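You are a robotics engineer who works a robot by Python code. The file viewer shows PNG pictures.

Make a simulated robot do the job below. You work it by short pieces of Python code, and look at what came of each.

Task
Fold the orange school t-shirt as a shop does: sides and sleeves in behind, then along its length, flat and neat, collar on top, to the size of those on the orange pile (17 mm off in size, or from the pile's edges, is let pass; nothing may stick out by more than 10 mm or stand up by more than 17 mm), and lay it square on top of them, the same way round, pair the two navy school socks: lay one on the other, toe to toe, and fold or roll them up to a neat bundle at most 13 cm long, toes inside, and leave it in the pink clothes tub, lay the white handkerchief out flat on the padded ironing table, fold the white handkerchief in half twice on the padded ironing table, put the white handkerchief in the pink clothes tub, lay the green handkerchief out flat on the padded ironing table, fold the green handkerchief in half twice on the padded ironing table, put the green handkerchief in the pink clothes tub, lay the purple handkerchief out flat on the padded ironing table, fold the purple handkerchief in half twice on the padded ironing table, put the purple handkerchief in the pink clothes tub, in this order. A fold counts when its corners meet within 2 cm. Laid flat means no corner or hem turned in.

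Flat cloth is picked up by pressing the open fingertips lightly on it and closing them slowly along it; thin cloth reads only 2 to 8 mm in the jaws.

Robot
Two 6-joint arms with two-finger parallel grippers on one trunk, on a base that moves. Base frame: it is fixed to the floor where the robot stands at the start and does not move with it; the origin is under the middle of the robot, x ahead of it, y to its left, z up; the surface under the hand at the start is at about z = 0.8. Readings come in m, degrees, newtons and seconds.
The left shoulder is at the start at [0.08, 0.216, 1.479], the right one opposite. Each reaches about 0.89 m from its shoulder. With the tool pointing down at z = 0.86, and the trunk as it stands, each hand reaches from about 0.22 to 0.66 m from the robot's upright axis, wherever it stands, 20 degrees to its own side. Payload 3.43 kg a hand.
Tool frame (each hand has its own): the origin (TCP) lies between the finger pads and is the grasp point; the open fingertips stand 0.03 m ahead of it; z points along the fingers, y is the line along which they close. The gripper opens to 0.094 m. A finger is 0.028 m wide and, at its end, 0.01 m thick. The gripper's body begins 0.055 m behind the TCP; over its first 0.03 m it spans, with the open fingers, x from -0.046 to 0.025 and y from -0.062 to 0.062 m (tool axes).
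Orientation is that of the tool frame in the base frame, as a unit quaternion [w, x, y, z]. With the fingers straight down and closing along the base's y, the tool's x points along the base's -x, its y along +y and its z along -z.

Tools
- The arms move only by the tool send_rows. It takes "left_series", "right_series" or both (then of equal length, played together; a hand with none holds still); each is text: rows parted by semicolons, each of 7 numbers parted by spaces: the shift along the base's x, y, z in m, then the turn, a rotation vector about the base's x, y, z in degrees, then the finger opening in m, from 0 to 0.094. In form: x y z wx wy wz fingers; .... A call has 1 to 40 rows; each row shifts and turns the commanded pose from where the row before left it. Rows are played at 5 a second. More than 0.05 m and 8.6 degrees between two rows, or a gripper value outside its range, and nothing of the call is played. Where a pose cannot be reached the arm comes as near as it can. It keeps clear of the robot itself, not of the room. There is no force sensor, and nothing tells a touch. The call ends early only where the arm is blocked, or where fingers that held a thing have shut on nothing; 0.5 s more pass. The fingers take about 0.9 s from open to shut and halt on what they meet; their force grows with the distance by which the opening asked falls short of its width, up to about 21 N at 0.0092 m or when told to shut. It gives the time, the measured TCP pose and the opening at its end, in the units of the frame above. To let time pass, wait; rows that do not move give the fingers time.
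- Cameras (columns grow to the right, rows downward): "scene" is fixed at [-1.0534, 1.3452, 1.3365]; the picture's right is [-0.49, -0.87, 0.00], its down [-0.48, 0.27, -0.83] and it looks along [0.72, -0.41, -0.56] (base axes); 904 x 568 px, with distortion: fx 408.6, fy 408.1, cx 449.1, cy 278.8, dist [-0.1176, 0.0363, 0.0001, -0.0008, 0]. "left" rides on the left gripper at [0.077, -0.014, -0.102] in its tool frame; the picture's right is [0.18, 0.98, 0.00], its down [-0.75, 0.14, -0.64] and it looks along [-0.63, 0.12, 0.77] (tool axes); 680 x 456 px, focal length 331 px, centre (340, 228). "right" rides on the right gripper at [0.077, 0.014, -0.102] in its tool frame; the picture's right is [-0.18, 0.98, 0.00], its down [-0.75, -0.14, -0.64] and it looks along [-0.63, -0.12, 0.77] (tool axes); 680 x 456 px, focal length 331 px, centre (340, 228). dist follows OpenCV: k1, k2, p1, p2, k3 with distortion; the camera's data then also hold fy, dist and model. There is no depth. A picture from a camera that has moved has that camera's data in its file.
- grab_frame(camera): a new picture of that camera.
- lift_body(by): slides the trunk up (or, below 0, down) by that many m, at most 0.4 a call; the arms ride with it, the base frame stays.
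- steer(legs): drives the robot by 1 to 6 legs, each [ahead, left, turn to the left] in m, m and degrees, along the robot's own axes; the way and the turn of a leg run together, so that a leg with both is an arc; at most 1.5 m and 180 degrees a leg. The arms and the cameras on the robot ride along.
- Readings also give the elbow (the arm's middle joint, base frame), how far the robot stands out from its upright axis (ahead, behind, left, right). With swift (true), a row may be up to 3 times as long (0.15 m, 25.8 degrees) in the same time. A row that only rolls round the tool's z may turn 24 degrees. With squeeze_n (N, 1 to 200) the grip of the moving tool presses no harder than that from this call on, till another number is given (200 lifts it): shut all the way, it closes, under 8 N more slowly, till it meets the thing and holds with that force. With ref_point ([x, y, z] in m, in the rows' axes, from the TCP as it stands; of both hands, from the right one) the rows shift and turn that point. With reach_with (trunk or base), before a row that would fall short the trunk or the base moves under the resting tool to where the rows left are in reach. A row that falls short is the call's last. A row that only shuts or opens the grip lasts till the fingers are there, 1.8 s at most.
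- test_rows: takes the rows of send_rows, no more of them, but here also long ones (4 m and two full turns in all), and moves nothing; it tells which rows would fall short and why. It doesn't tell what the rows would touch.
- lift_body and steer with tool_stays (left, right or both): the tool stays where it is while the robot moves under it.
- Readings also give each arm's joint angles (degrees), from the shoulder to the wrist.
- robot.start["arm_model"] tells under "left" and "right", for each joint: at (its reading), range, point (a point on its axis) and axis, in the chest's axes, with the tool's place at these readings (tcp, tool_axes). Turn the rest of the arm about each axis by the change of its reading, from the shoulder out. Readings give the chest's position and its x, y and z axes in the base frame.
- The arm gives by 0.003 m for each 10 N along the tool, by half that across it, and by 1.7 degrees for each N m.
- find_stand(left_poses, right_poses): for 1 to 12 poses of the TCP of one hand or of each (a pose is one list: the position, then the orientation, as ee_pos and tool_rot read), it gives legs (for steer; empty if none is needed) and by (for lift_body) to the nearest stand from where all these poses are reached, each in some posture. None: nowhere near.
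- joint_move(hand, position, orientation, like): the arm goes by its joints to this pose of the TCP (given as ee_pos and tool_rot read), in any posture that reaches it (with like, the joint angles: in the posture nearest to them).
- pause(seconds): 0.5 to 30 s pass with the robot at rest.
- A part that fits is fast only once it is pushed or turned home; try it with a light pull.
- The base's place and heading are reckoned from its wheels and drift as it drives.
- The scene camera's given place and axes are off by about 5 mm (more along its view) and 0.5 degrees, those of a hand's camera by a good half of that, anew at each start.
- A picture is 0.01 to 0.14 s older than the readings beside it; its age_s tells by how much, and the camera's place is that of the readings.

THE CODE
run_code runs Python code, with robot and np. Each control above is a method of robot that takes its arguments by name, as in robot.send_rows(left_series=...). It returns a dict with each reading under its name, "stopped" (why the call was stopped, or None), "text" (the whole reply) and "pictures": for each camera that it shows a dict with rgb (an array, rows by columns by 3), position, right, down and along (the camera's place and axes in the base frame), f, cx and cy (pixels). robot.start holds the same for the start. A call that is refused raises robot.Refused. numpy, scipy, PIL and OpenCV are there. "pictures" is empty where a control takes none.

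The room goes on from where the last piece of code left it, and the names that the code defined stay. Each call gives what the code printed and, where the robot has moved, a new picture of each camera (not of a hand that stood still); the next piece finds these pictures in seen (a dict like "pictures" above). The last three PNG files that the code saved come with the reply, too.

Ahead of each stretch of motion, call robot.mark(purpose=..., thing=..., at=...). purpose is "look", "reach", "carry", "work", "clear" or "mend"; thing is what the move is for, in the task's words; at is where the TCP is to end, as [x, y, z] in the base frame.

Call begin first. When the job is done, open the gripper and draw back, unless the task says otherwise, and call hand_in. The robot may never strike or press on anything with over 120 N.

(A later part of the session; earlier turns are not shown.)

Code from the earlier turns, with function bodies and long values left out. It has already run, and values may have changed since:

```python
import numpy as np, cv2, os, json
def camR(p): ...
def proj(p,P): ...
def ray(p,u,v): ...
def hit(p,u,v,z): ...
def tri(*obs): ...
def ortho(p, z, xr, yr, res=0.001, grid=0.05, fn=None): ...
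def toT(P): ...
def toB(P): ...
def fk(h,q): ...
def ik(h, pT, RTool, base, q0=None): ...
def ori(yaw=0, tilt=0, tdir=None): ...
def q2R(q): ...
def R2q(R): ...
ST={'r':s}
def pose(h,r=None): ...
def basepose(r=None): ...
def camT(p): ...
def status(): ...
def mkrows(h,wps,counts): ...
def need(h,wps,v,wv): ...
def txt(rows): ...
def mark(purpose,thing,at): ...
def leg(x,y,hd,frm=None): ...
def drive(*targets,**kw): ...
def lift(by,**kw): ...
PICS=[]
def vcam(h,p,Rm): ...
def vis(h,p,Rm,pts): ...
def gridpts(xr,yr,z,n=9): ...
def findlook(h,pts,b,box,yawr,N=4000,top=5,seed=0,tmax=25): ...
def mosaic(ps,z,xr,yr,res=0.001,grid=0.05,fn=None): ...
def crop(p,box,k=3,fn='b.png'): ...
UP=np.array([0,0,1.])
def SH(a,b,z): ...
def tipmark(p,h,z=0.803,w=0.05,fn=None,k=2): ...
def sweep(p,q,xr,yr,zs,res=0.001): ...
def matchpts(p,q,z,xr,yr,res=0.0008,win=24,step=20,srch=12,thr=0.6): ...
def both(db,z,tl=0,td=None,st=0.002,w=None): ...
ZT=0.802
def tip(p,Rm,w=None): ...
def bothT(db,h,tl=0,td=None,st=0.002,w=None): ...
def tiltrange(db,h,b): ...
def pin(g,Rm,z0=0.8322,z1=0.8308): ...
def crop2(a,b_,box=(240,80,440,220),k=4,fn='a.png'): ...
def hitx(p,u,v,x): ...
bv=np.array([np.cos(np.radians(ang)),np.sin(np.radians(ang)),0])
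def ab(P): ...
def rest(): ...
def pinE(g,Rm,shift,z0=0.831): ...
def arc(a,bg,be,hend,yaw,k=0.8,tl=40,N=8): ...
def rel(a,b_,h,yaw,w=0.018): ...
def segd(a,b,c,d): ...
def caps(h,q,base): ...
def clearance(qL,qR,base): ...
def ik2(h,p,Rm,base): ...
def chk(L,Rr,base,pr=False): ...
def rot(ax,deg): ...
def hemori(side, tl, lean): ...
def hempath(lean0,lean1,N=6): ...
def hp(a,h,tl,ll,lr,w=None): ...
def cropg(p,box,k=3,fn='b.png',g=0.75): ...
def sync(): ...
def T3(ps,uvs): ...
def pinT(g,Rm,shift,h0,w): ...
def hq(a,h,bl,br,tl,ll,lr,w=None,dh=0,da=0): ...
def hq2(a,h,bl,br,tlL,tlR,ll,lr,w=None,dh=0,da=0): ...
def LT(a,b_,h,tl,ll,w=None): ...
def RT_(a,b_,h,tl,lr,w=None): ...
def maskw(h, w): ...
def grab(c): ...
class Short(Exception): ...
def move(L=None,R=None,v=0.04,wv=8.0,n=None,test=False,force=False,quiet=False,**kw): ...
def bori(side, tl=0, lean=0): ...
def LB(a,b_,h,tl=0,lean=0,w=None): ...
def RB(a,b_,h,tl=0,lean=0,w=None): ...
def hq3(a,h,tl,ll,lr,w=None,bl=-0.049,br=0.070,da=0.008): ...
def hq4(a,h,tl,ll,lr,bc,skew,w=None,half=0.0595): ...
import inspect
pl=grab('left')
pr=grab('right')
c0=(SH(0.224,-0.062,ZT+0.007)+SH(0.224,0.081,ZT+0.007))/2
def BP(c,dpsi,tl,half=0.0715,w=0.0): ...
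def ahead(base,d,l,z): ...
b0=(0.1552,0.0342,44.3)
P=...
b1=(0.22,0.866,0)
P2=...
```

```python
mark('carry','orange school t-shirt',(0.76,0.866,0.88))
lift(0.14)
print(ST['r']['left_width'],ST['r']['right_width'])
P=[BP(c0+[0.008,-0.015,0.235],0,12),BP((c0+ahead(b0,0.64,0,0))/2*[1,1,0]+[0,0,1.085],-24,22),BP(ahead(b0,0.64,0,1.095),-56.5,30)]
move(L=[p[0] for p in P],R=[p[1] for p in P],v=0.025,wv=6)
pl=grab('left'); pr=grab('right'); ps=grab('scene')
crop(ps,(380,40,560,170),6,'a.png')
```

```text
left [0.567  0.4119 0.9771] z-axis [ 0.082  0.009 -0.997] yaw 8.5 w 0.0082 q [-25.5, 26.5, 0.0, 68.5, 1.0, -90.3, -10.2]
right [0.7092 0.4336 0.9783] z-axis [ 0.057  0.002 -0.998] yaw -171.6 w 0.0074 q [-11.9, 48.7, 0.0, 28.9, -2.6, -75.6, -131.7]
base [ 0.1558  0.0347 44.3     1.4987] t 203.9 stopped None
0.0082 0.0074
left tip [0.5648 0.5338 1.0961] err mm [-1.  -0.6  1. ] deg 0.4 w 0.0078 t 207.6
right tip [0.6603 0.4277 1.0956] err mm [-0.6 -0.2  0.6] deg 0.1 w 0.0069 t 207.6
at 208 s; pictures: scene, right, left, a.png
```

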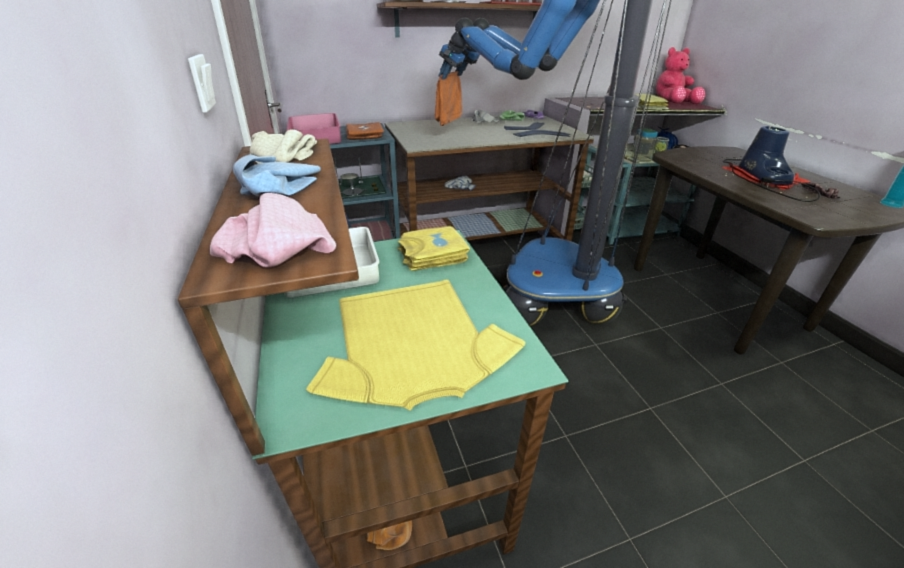

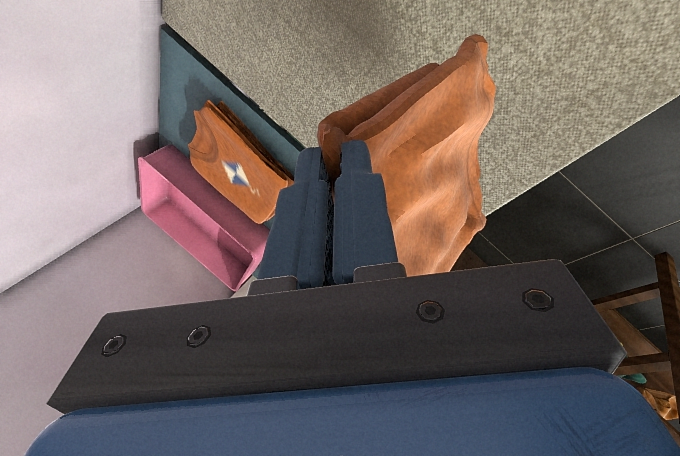

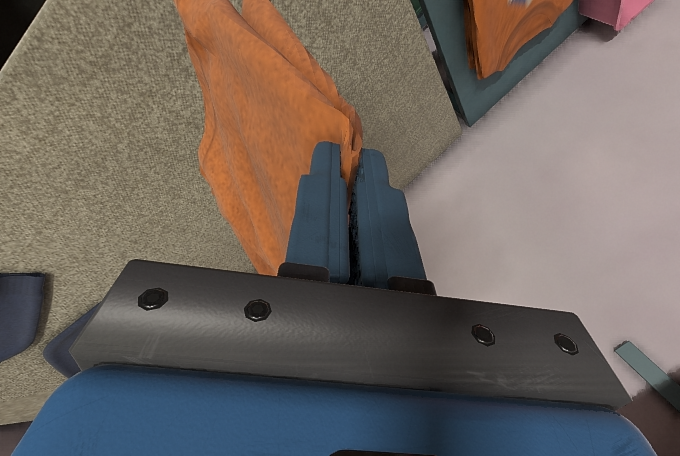

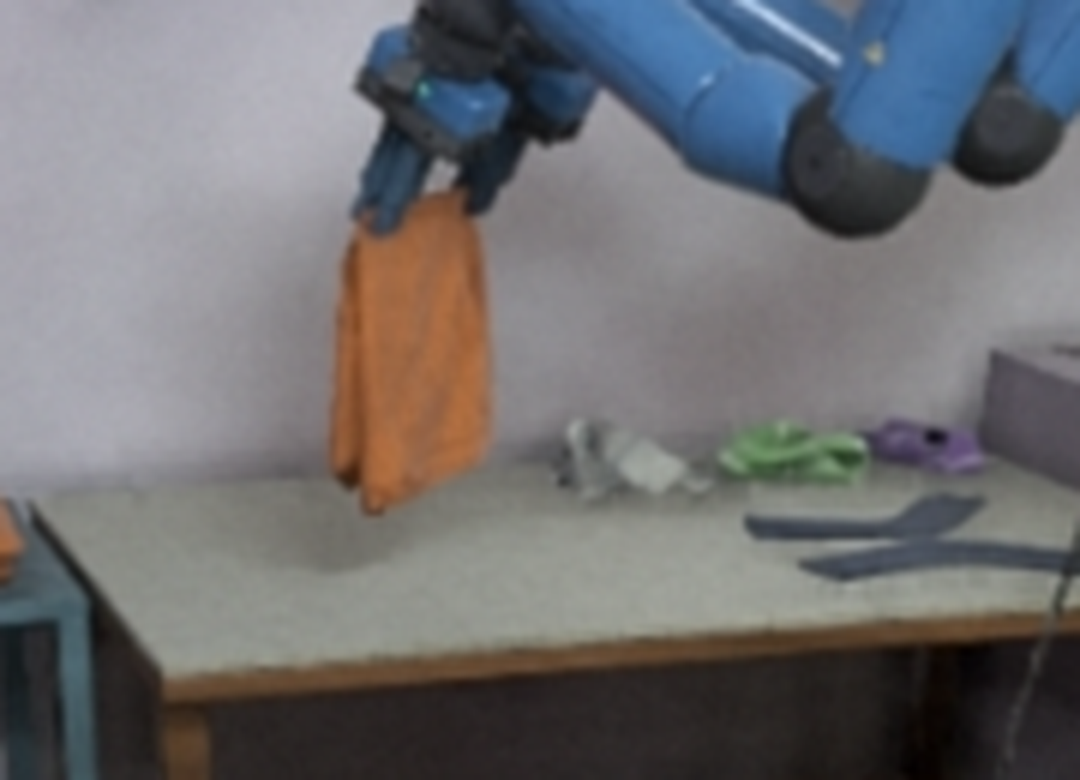

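```python
print('right hem',tri((pr,475,37),(pl,200,168)),tri((pr,475,37),(ps,461.5,116)))
print('left hem',tri((pr,485,220),(ps,442.2,125.3)))
for z in (0.86,0.87,0.88,0.89,0.9,0.91,0.92): print(z,hit(pr,437,64,z),hit(pr,475,37,z),hit(pr,485,220,z),hit(ps,437.5,120.8,z))
crop(pr,(300,10,520,280),4,'a.png'); crop(pl,(150,0,400,280),4,'b.png')
```

```text
right hem (array([0.6553, 0.4088, 0.8707]), [array([11.8, -0.9]), array([8.9, 0.2])]) (array([0.6634, 0.4114, 0.903 ]), [array([-7.4,  4.7]), array([1.1, 0.3])])
left hem (array([0.5294, 0.5438, 0.8915]), [array([-10.9,   4.7]), array([2.4, 1.2])])
0.86 [0.6752 0.4554 0.86  ] [0.663  0.4178 0.86  ] [0.515 0.551 0.86 ] [0.7935 0.5045 0.86  ]
0.87 [0.6744 0.4515 0.87  ] [0.6626 0.415  0.87  ] [0.5188 0.5443 0.87  ] [0.7491 0.5168 0.87  ]
0.88 [0.6736 0.4476 0.88  ] [0.6622 0.4122 0.88  ] [0.5227 0.5376 0.88  ] [0.7048 0.529  0.88  ]
0.89 [0.6729 0.4437 0.89  ] [0.6617 0.4094 0.89  ] [0.5266 0.531  0.89  ] [0.6605 0.5412 0.89  ]
0.9 [0.6721 0.4398 0.9   ] [0.6613 0.4066 0.9   ] [0.5304 0.5243 0.9   ] [0.6162 0.5535 0.9   ]
0.91 [0.6713 0.4358 0.91  ] [0.6609 0.4038 0.91  ] [0.5343 0.5176 0.91  ] [0.5719 0.5657 0.91  ]
0.92 [0.6705 0.4319 0.92  ] [0.6604 0.401  0.92  ] [0.5381 0.5109 0.92  ] [0.5276 0.578  0.92  ]
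at 208 s; pictures: a.png, b.png
```

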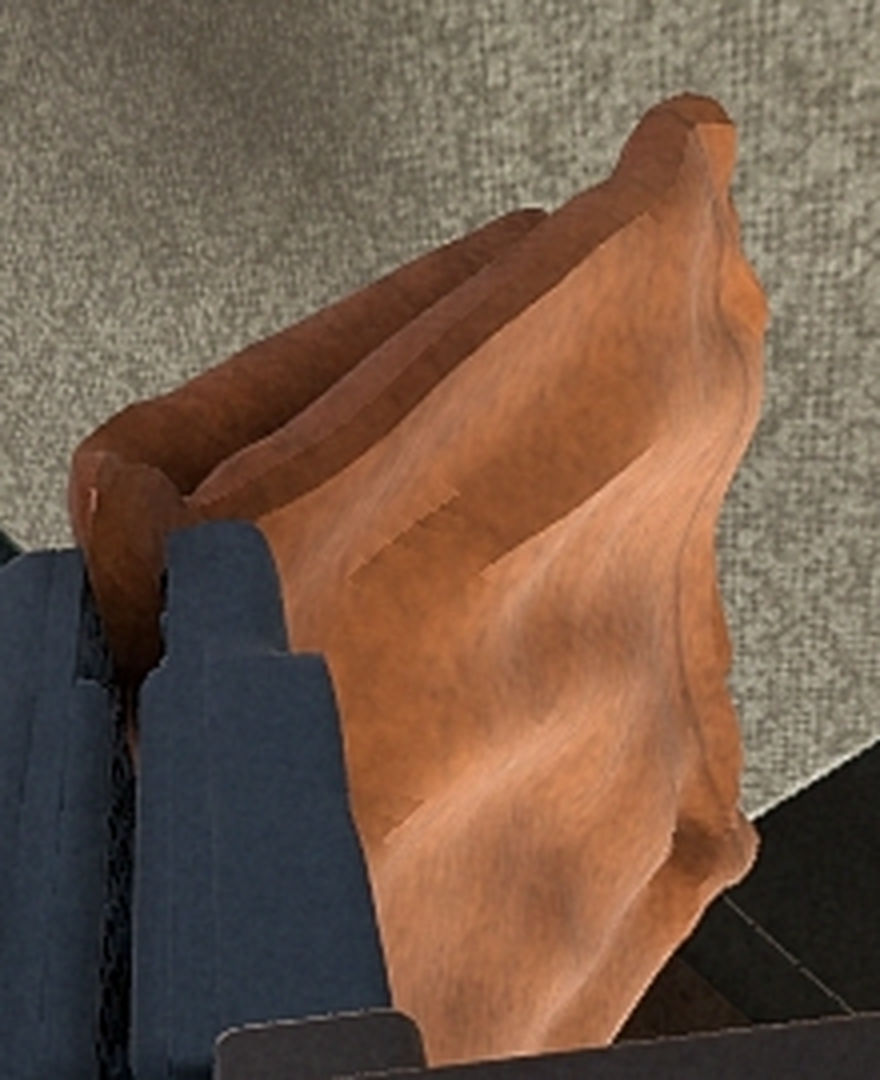

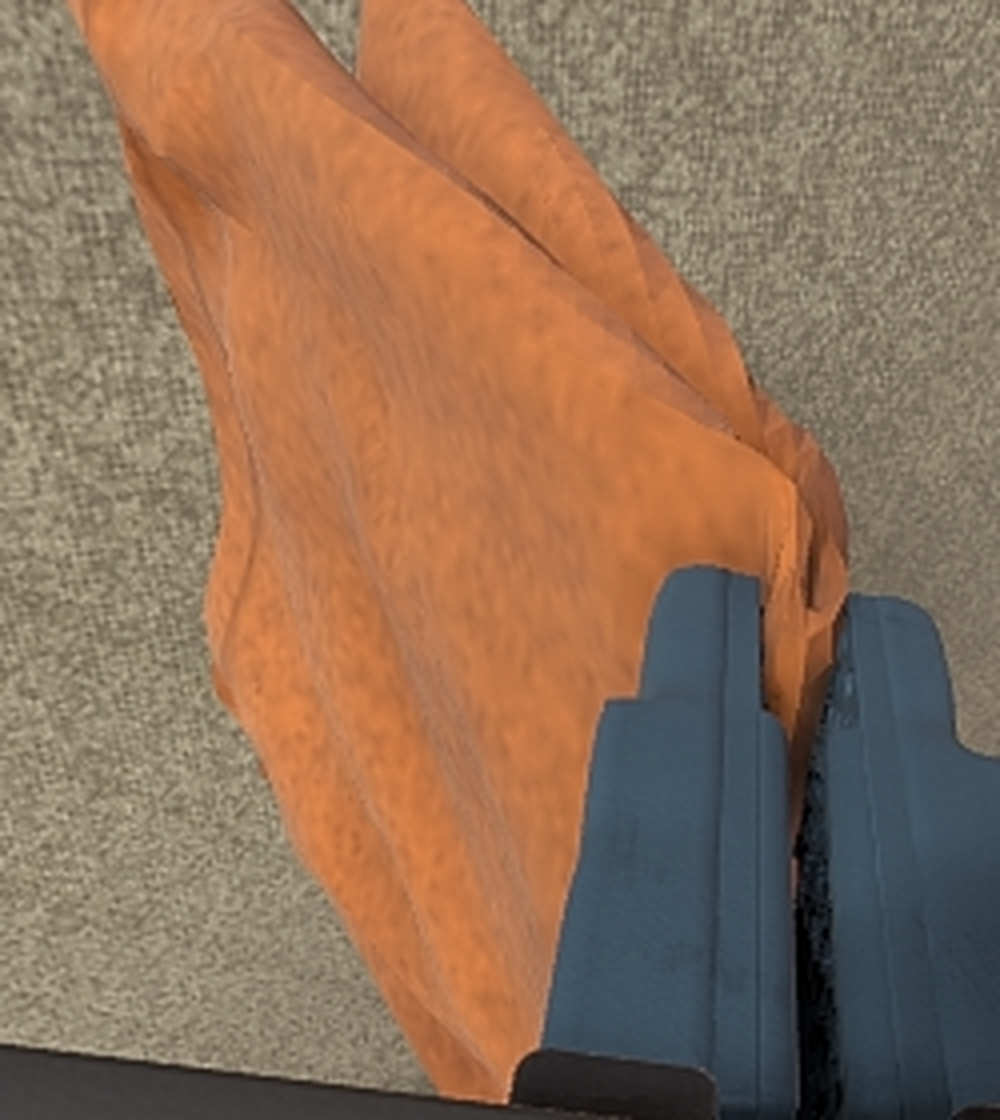

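```python
drive((0.22,0.866,0))
print(ST['r']['left_width'],ST['r']['right_width'])
import time; time.sleep(1.5)
pl=grab('left'); pr=grab('right'); ps=grab('scene')
crop(ps,(290,30,470,160),6,'a.png')
mosaic([pl],0.833,(0.65,1.1),(0.65,1.1),res=0.0005,fn='b.png'); mosaic([pr],0.833,(0.65,1.1),(0.65,1.1),res=0.0005,fn='c.png');
```

```text
left [0.8488 0.9457 1.1221] z-axis [ 0.498 -0.106 -0.861] yaw -92.0 w 0.0077 q [-14.7, 21.2, 0.0, 98.3, -1.1, -88.9, -79.4]
right [0.8442 0.8015 1.1217] z-axis [ 0.499 -0.067 -0.864] yaw 88.0 w 0.0067 q [-20.3, 22.4, 0.0, 96.5, -13.9, -91.8, -70.2]
base [0.2224 0.8639 0.3    1.4988] t 213.5 stopped None
0.0077 0.0067
at 214 s; pictures: scene, right, left, a.png, b.png, c.png
```

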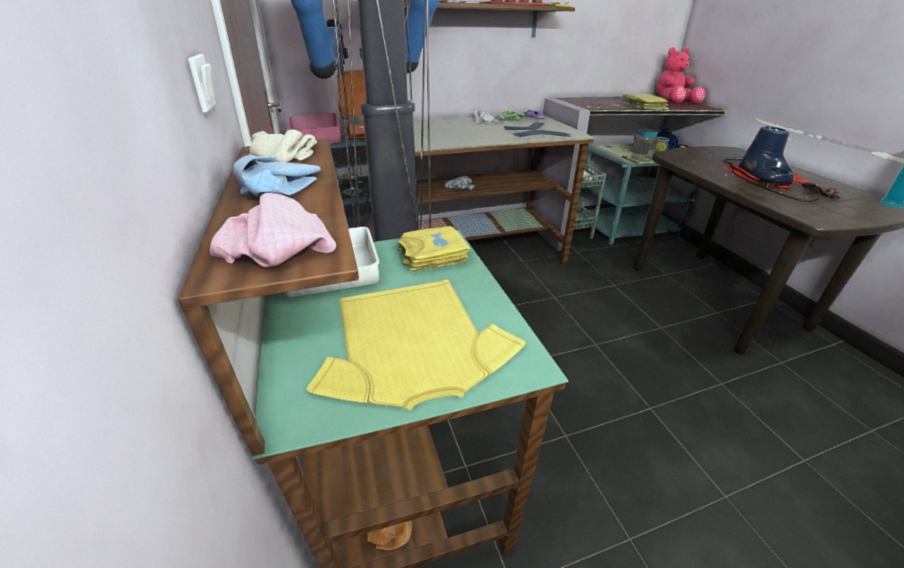

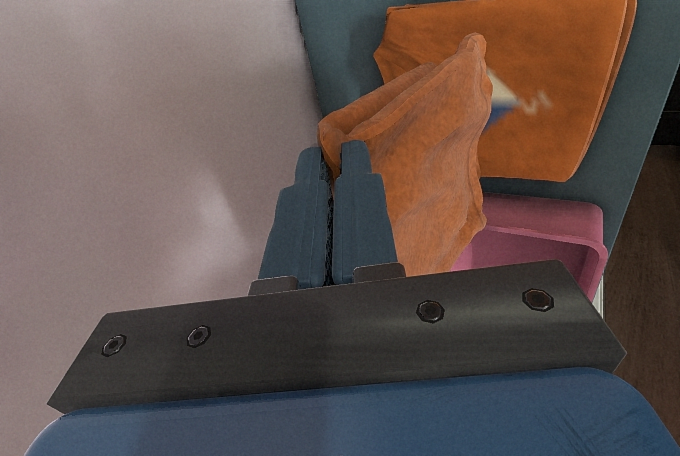

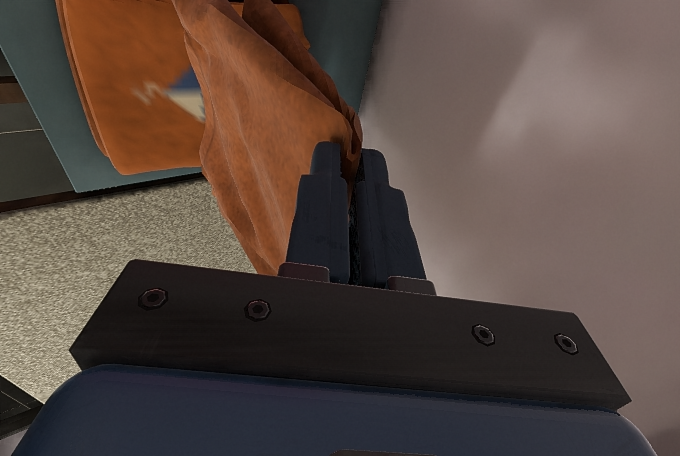

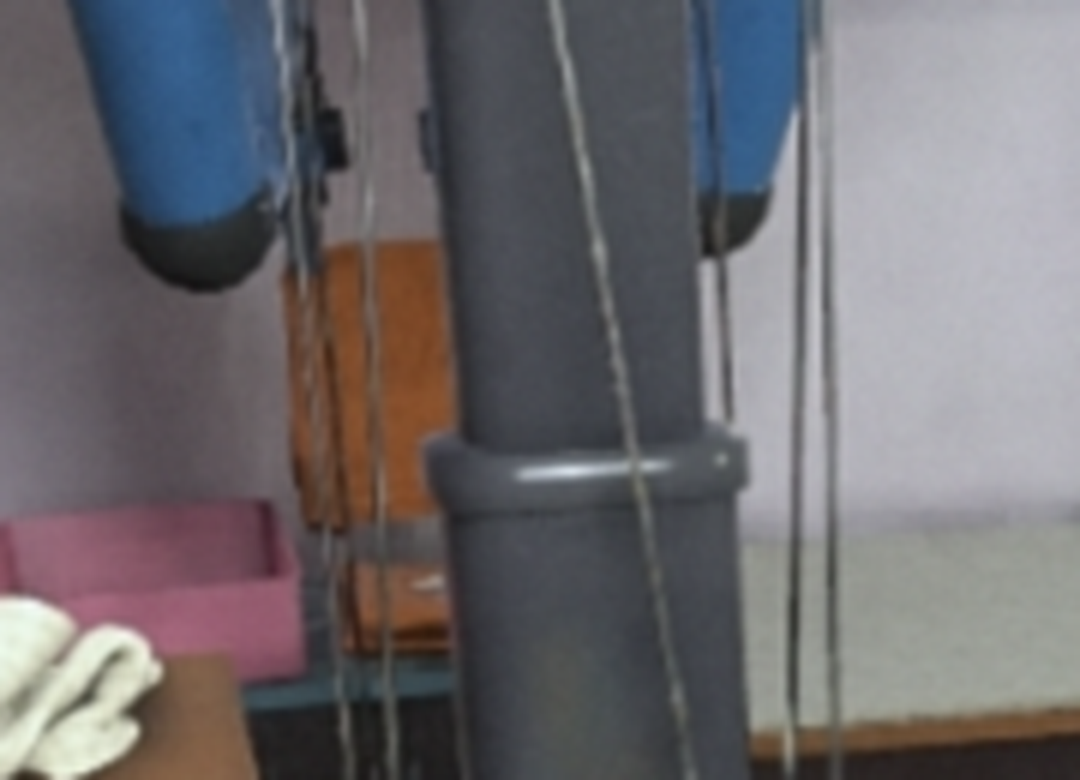

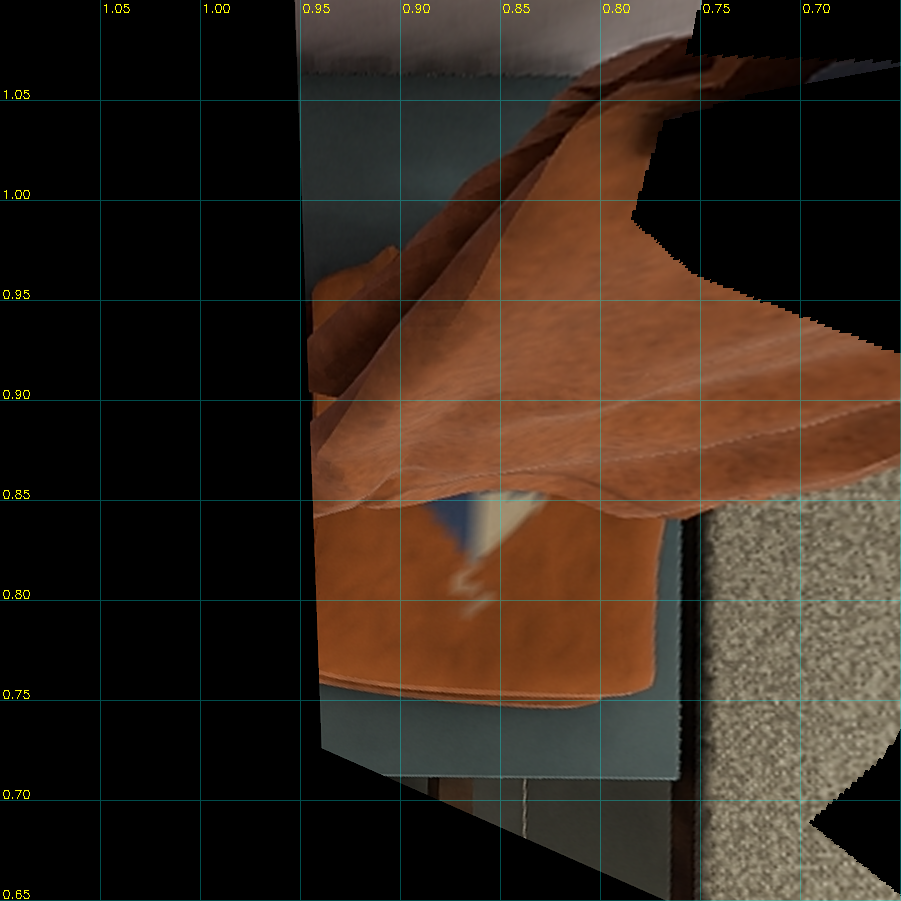

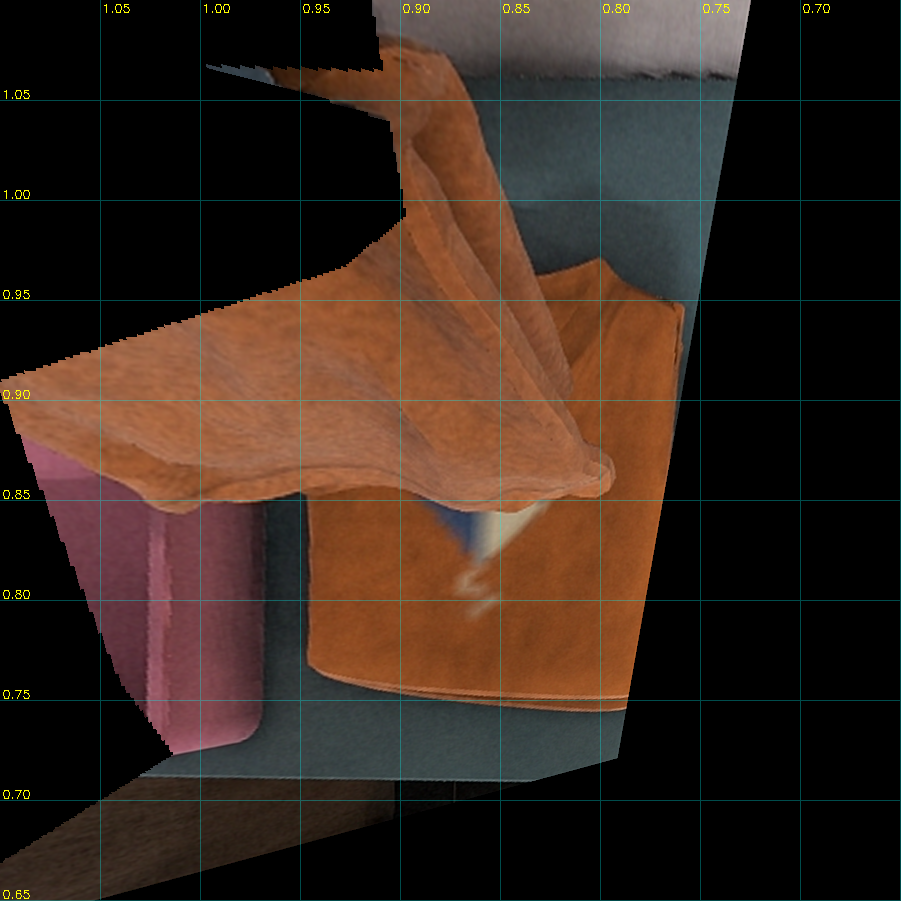

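```python
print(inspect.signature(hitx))
for nm,(u,v) in dict(apex=(400,243),apexL=(320,250),hem=(400,520),lump=(325,532),edgeL=(283,275),edgeLb=(300,500)).items():
    print(nm,hitx(ps,290+u/6,30+v/6,0.856))
print('pile corner',hit(ps,290+352/6,30+622/6,0.833))
pso=[p for p in PICS if p['name']=='scene'][-2]
def onplane(p,u,v,P0,n):
    d=ray(p,u,v); o=np.array(p['position']); return o+d*np.dot(P0-o,n)/np.dot(d,n)
n_=np.array([np.cos(np.radians(41.8)),np.sin(np.radians(41.8)),0]); P0=np.array([0.6125,0.481,1.096]); b_=np.array([0.667,-0.745,0])
for nm,(u,v,off) in dict(tipL=(383,232,0),apexR=(455,188,0),lump=(373,514,-0.008),hemmid=(430,485,-0.008),hemR=(488,460,-0.008),shL=(345,487,0.02)).items():
    Q=onplane(pso,380+u/6,40+v/6,P0+off*n_,n_); print(nm,Q,np.dot(Q-P0,b_))
crop(pso,(425,60,475,130),16,'a.png'); crop(ps,(325,60,375,145),14,'b.png')
```

```text
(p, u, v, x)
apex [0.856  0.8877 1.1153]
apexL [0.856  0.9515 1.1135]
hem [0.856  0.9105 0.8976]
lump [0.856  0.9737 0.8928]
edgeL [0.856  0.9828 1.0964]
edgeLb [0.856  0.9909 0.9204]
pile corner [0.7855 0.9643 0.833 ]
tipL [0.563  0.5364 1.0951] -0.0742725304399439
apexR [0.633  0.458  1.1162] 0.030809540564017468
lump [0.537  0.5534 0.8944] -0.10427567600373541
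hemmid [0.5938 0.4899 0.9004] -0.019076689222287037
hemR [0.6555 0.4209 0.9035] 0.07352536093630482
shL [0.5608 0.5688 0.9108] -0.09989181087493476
at 214 s; pictures: a.png, b.png
```

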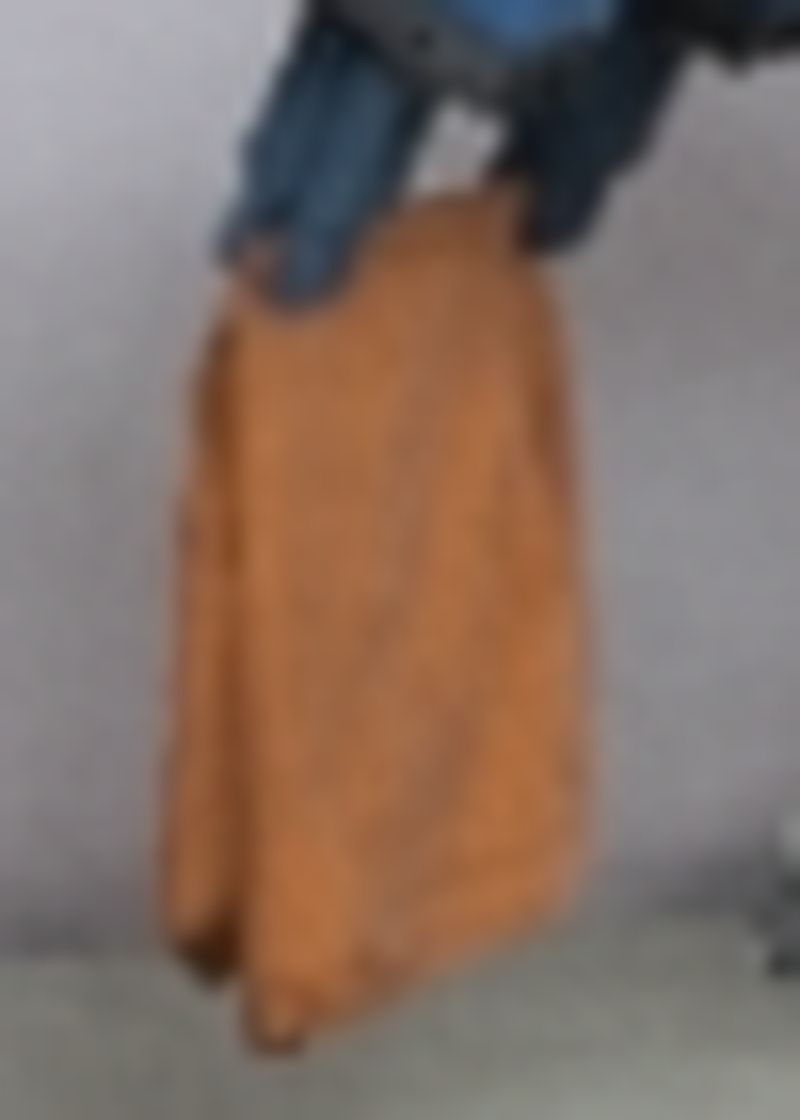

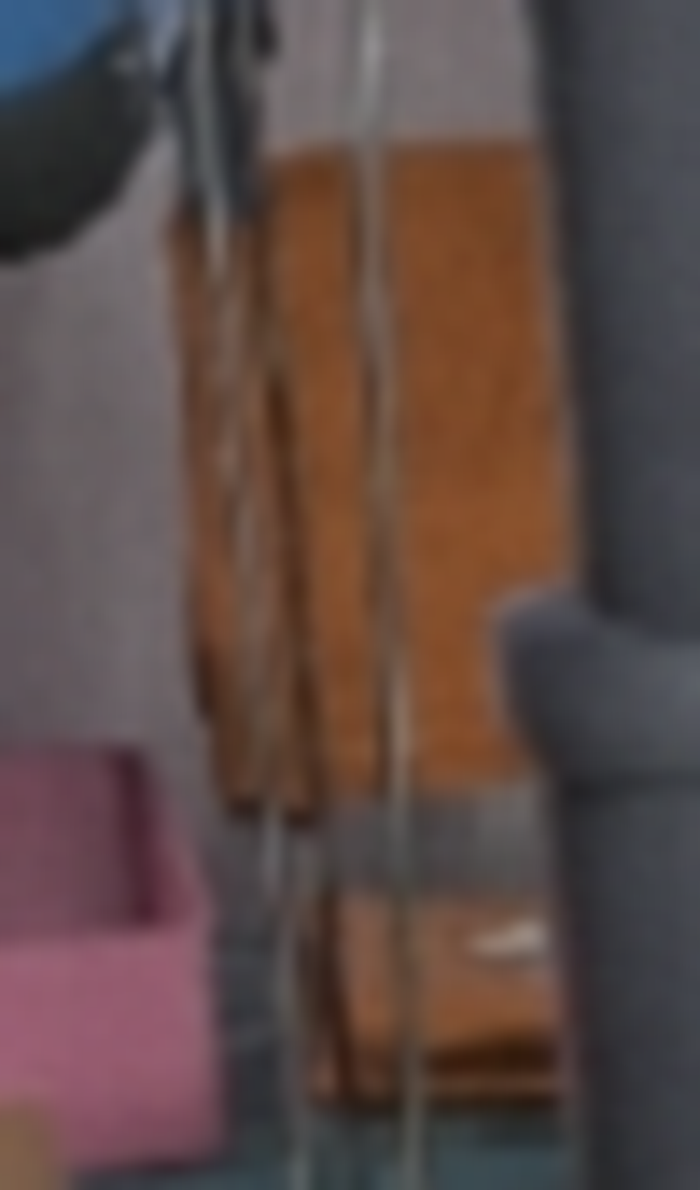

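```python
print('R hem',hit(pr,475,35,0.902),'L lump',hit(pr,485,222,0.895),'R shoulder',hit(pr,437,63,0.911),'R top',hit(pr,325,115,1.10))
print('L cam: R hem',hit(pl,201,165,0.902), 'L top',hit(pl,355,105,1.10))
for h in('left','right'):
    p,Rm,w=pose(h); print(h,p+0.03*Rm[:,2])
path=[((0.995,0.846,1.06),-102,38),((0.995,0.843,1.022),-102.5,42),((0.945,0.843,1.02),-102.5,44),((0.915,0.845,1.003),-102.5,45),((0.882,0.847,0.973),-102.5,46),((0.847,0.851,0.933),-102.5,48),((0.815,0.855,0.895),-102.5,52),((0.793,0.857,0.868),-102.5,55),((0.772,0.859,0.853),-102.5,58)]
PP=[BP(*q) for q in path]
print(chk([p[0] for p in PP],[p[1] for p in PP],(0.2224,0.8639,0.3,1.4988),pr=True))
move(L=[p[0] for p in PP],R=[p[1] for p in PP],v=0.025,wv=6,test=True)
```

```text
R hem [0.8459 0.7836 0.902 ] L lump [0.8336 0.9667 0.895 ] R shoulder [0.8733 0.7986 0.911 ] R top [0.8562 0.7707 1.1   ]
L cam: R hem [0.8323 0.8199 0.902 ] L top [0.8618 0.9801 1.1   ]
left [0.8638 0.9426 1.0963]
right [0.8592 0.7995 1.0958]
[-14.  38.   0.  60.  -1. -60. -82.] [-15.  36.   0.  63. -16. -65. -68.] (0, 0, 53)
[-14.  36.   0.  55.  -2. -49. -82.] [-15.  34.   0.  59. -20. -55. -63.] (0, 0, 53)
[-16.  25.   0.  72.  -3. -53. -80.] [-17.  23.   0.  75. -21. -59. -63.] (0, 0, 53)
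[-16.  19.   0.  77.  -4. -52. -79.] [-18.  18.   0.  79. -22. -58. -61.] (0, 0, 53)
[-17.  13.   0.  80.  -6. -47. -77.] [-20.  12.   0.  81. -25. -54. -56.] (0, 0, 53)
[-18.   8.   0.  79.  -9. -39. -74.] [-23.   7.   0.  80. -31. -48. -48.] (0, 0, 53)
[-20.   3.   0.  76. -16. -28. -67.] [-26.   3.   0.  75. -43. -41. -34.] (0, 0, 53)
[-21.   0.   0.  71. -27. -19. -54.] [-29.   1.   0.  70. -56. -37. -19.] (0, 0, 53)
[-23.  -2.   0.  69. -48. -14. -33.] [-32.  -0.   0.  67. -67. -36.  -6.] (0, 0, 53)
[(0, 0, 53), (0, 0, 53), (0, 0, 53), (0, 0, 53), (0, 0, 53), (0, 0, 53), (0, 0, 53), (0, 0, 53), (0, 0, 53)]
25 rows [6, 2, 3, 2, 2, 3, 3, 2, 2] every row is in reach
at 214 s; pictures: scene
```

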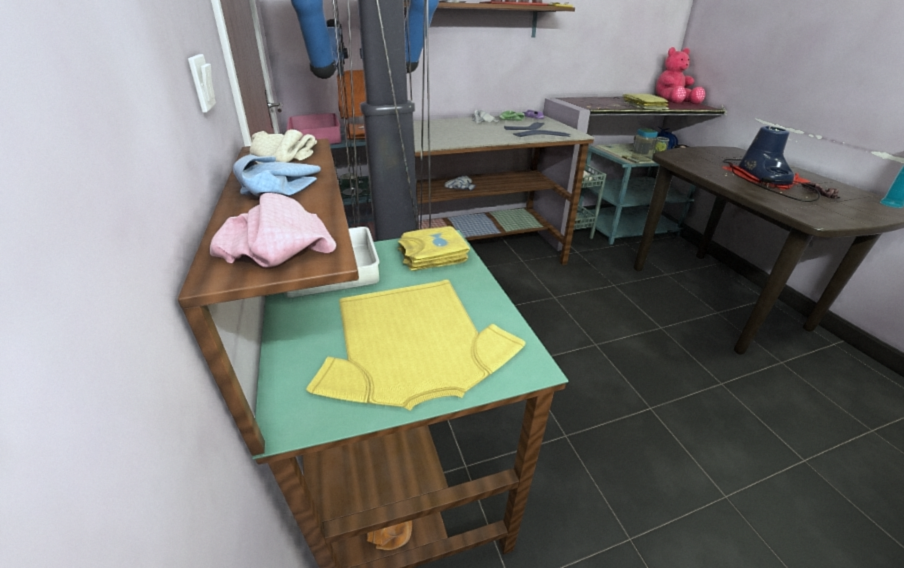

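```python
sync()
path=[((0.99,0.847,1.06),-102,38),((1.0,0.844,1.022),-102.5,42)]
PP=[BP(*q) for q in path]
move(L=[p[0] for p in PP],R=[p[1] for p in PP],v=0.022,wv=6)
time.sleep(1.0)
pl=grab('left'); pr=grab('right'); ps=grab('scene')
crop(pr,(330,0,630,280),4,'a.png'); crop(pl,(50,0,350,280),4,'b.png')
```

```text
left tip [1.0056 0.9169 1.0215] err mm [ 0.4  1.6 -0.5] deg 0.1 w 0.0077 t 216.2
right tip [0.9948 0.7738 1.0217] err mm [ 0.1  1.2 -0.3] deg 0.2 w 0.0066 t 216.2
at 217 s; pictures: scene, right, left, a.png, b.png
```

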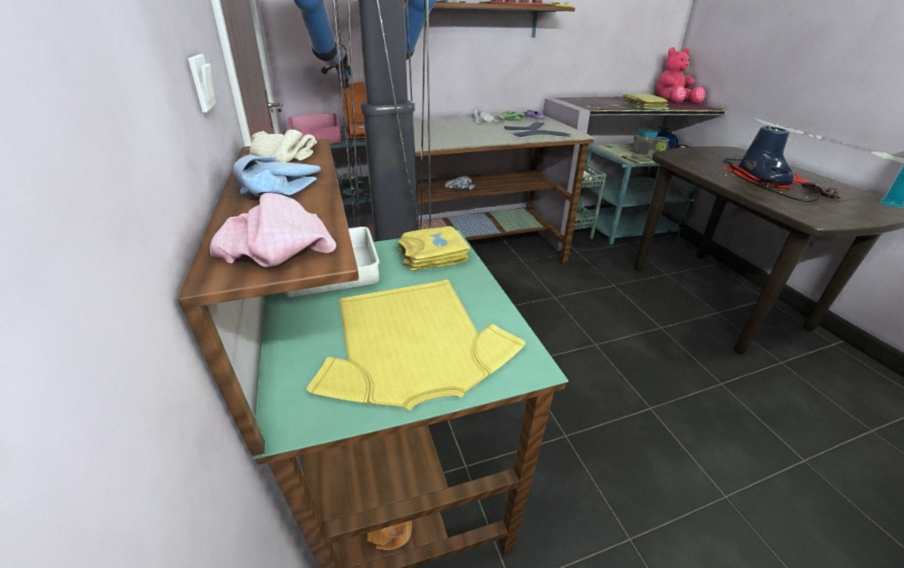

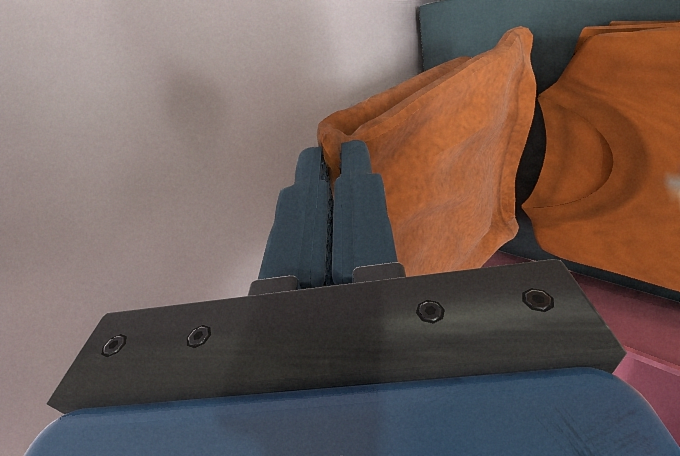

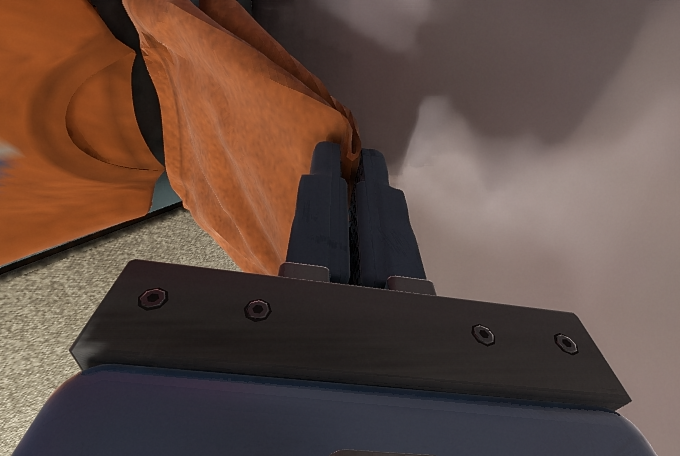

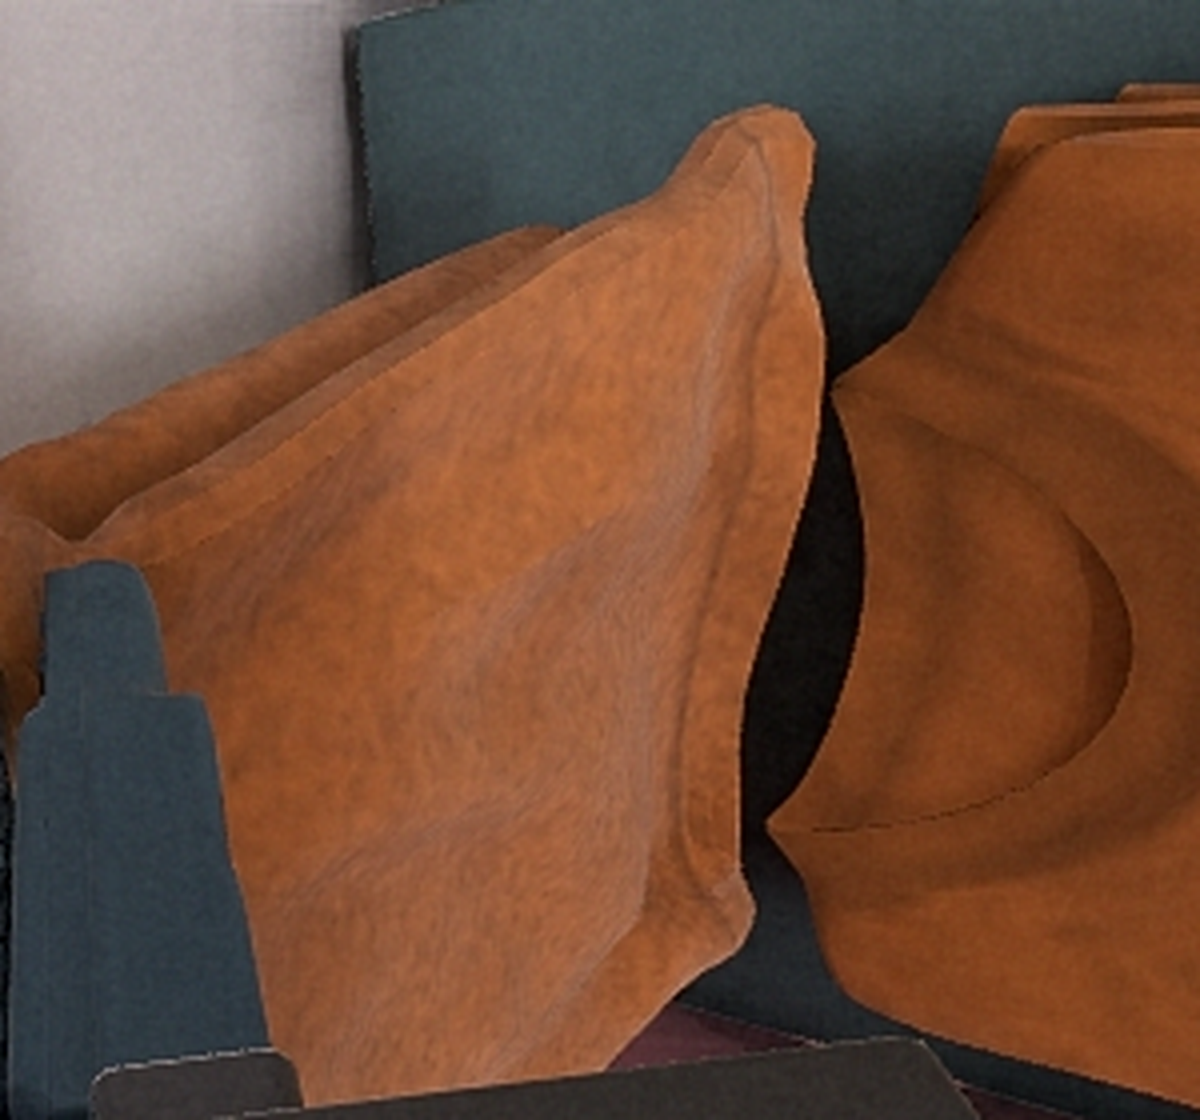

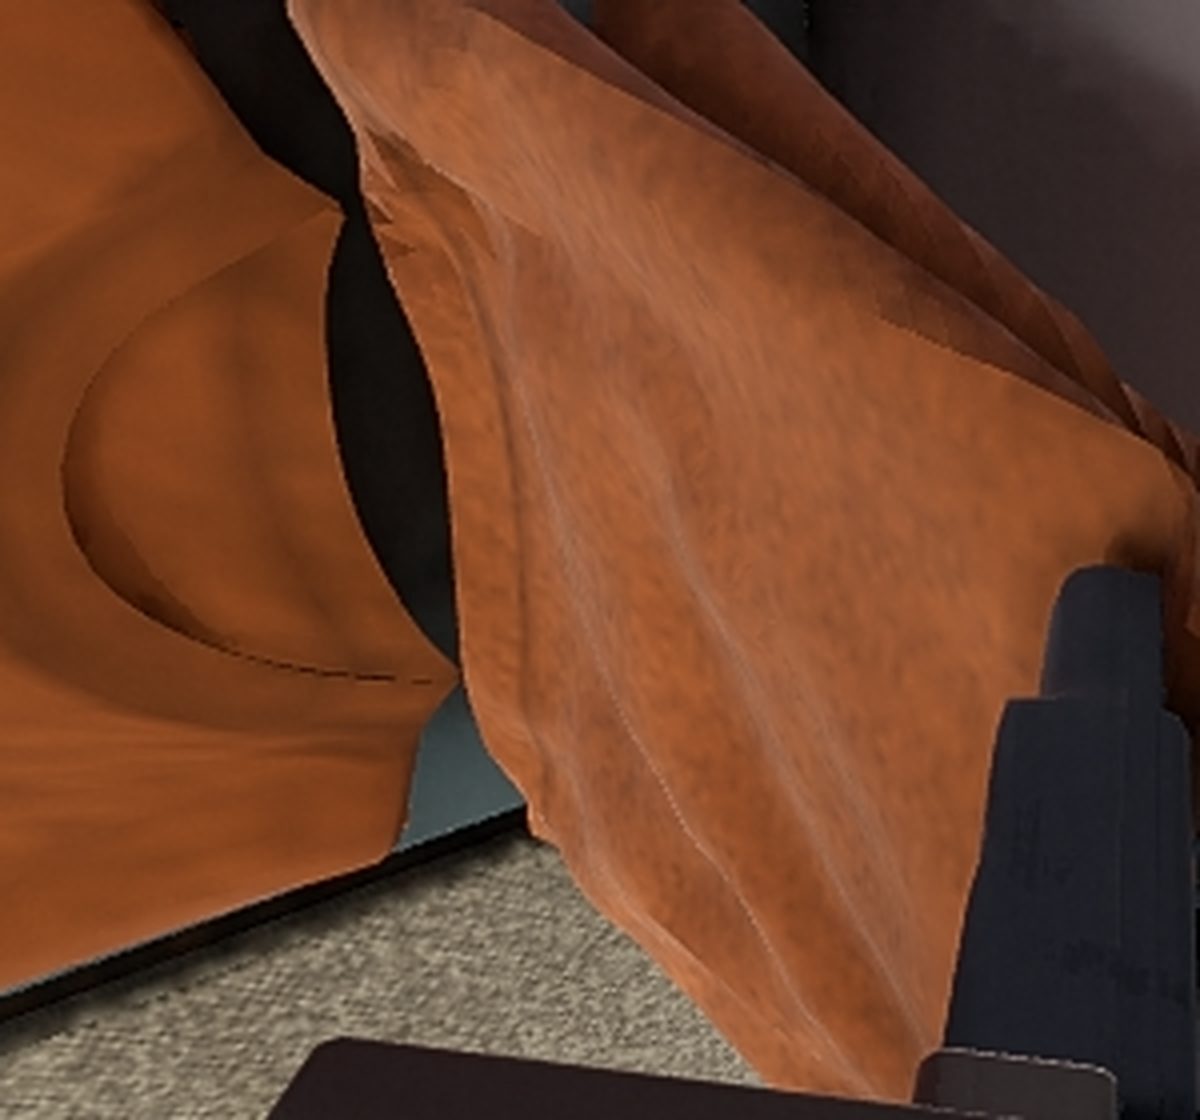

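```python
print('neck R',tri((pr,538.3,97),(pl,165,169.5)));print('neck L',tri((pr,521.8,205.8),(pl,136.5,53.8)))
print('shoulder R',tri((pr,330+1060/4,140/4),(pl,50+385/4,858/4)))
hr=np.array([(810,130),(805,230),(822,320),(820,420),(795,530),(760,640),(742,740),(740,860)])/4+[330,0]
hl=np.array([(365,200),(400,290),(435,380),(450,480),(457,600),(465,700),(490,760),(530,800)])/4+[50,0]
from scipy.interpolate import interp1d
hl2=interp1d(np.arange(len(hl)),hl,axis=0)(np.linspace(0,len(hl)-1,300))
for u,v in hr:
    best=min(((np.abs(np.array(tri((pr,u,v),(pl,a,b))[1])).sum(),i) for i,(a,b) in enumerate(hl2)))
    print(round(best[0],1),tri((pr,u,v),(pl,*hl2[best[1]]))[0])
```

```text
neck R (array([0.9727, 0.8022, 0.829 ]), [array([-1.3, -0. ]), array([-1.1,  0.1])])
neck L (array([0.9791, 0.9023, 0.8278]), [array([-1. , -0.1]), array([-1.4, -0.1])])
shoulder R (array([0.9428, 0.7633, 0.8338]), [array([-2.7,  0.2]), array([-1.7,  0.3])])
0.0 [0.9803 0.7585 0.8249]
0.0 [0.9765 0.7724 0.836 ]
0.0 [1.0201 0.8315 0.6788]
0.9 [0.971  0.8047 0.8392]
0.0 [0.9686 0.8194 0.8551]
0.0 [0.9932 0.873  0.7944]
0.0 [0.9866 0.8844 0.8225]
0.9 [0.9577 0.8577 0.9069]
at 217 s; pictures: none, as the robot has not moved
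```

```python
path=[((0.965,0.843,1.017),-102.5,43),((0.935,0.844,1.01),-102.5,44),((0.905,0.846,0.99),-102.5,45)]
PP=[BP(*q) for q in path]
move(L=[p[0] for p in PP],R=[p[1] for p in PP],v=0.013,wv=6)
pl=grab('left'); pr=grab('right'); ps=grab('scene')
crop(pr,(280,0,580,280),4,'a.png'); crop(pl,(100,0,400,280),4,'b.png')
```

```text
left tip [0.9107 0.9184 0.9896] err mm [ 0.5  1.1 -0.3] deg 0.2 w 0.0075 t 219.7
right tip [0.8997 0.7761 0.9901] err mm [0.  1.5 0.1] deg 0.3 w 0.0066 t 219.7
at 220 s; pictures: scene, right, left, a.png, b.png
```

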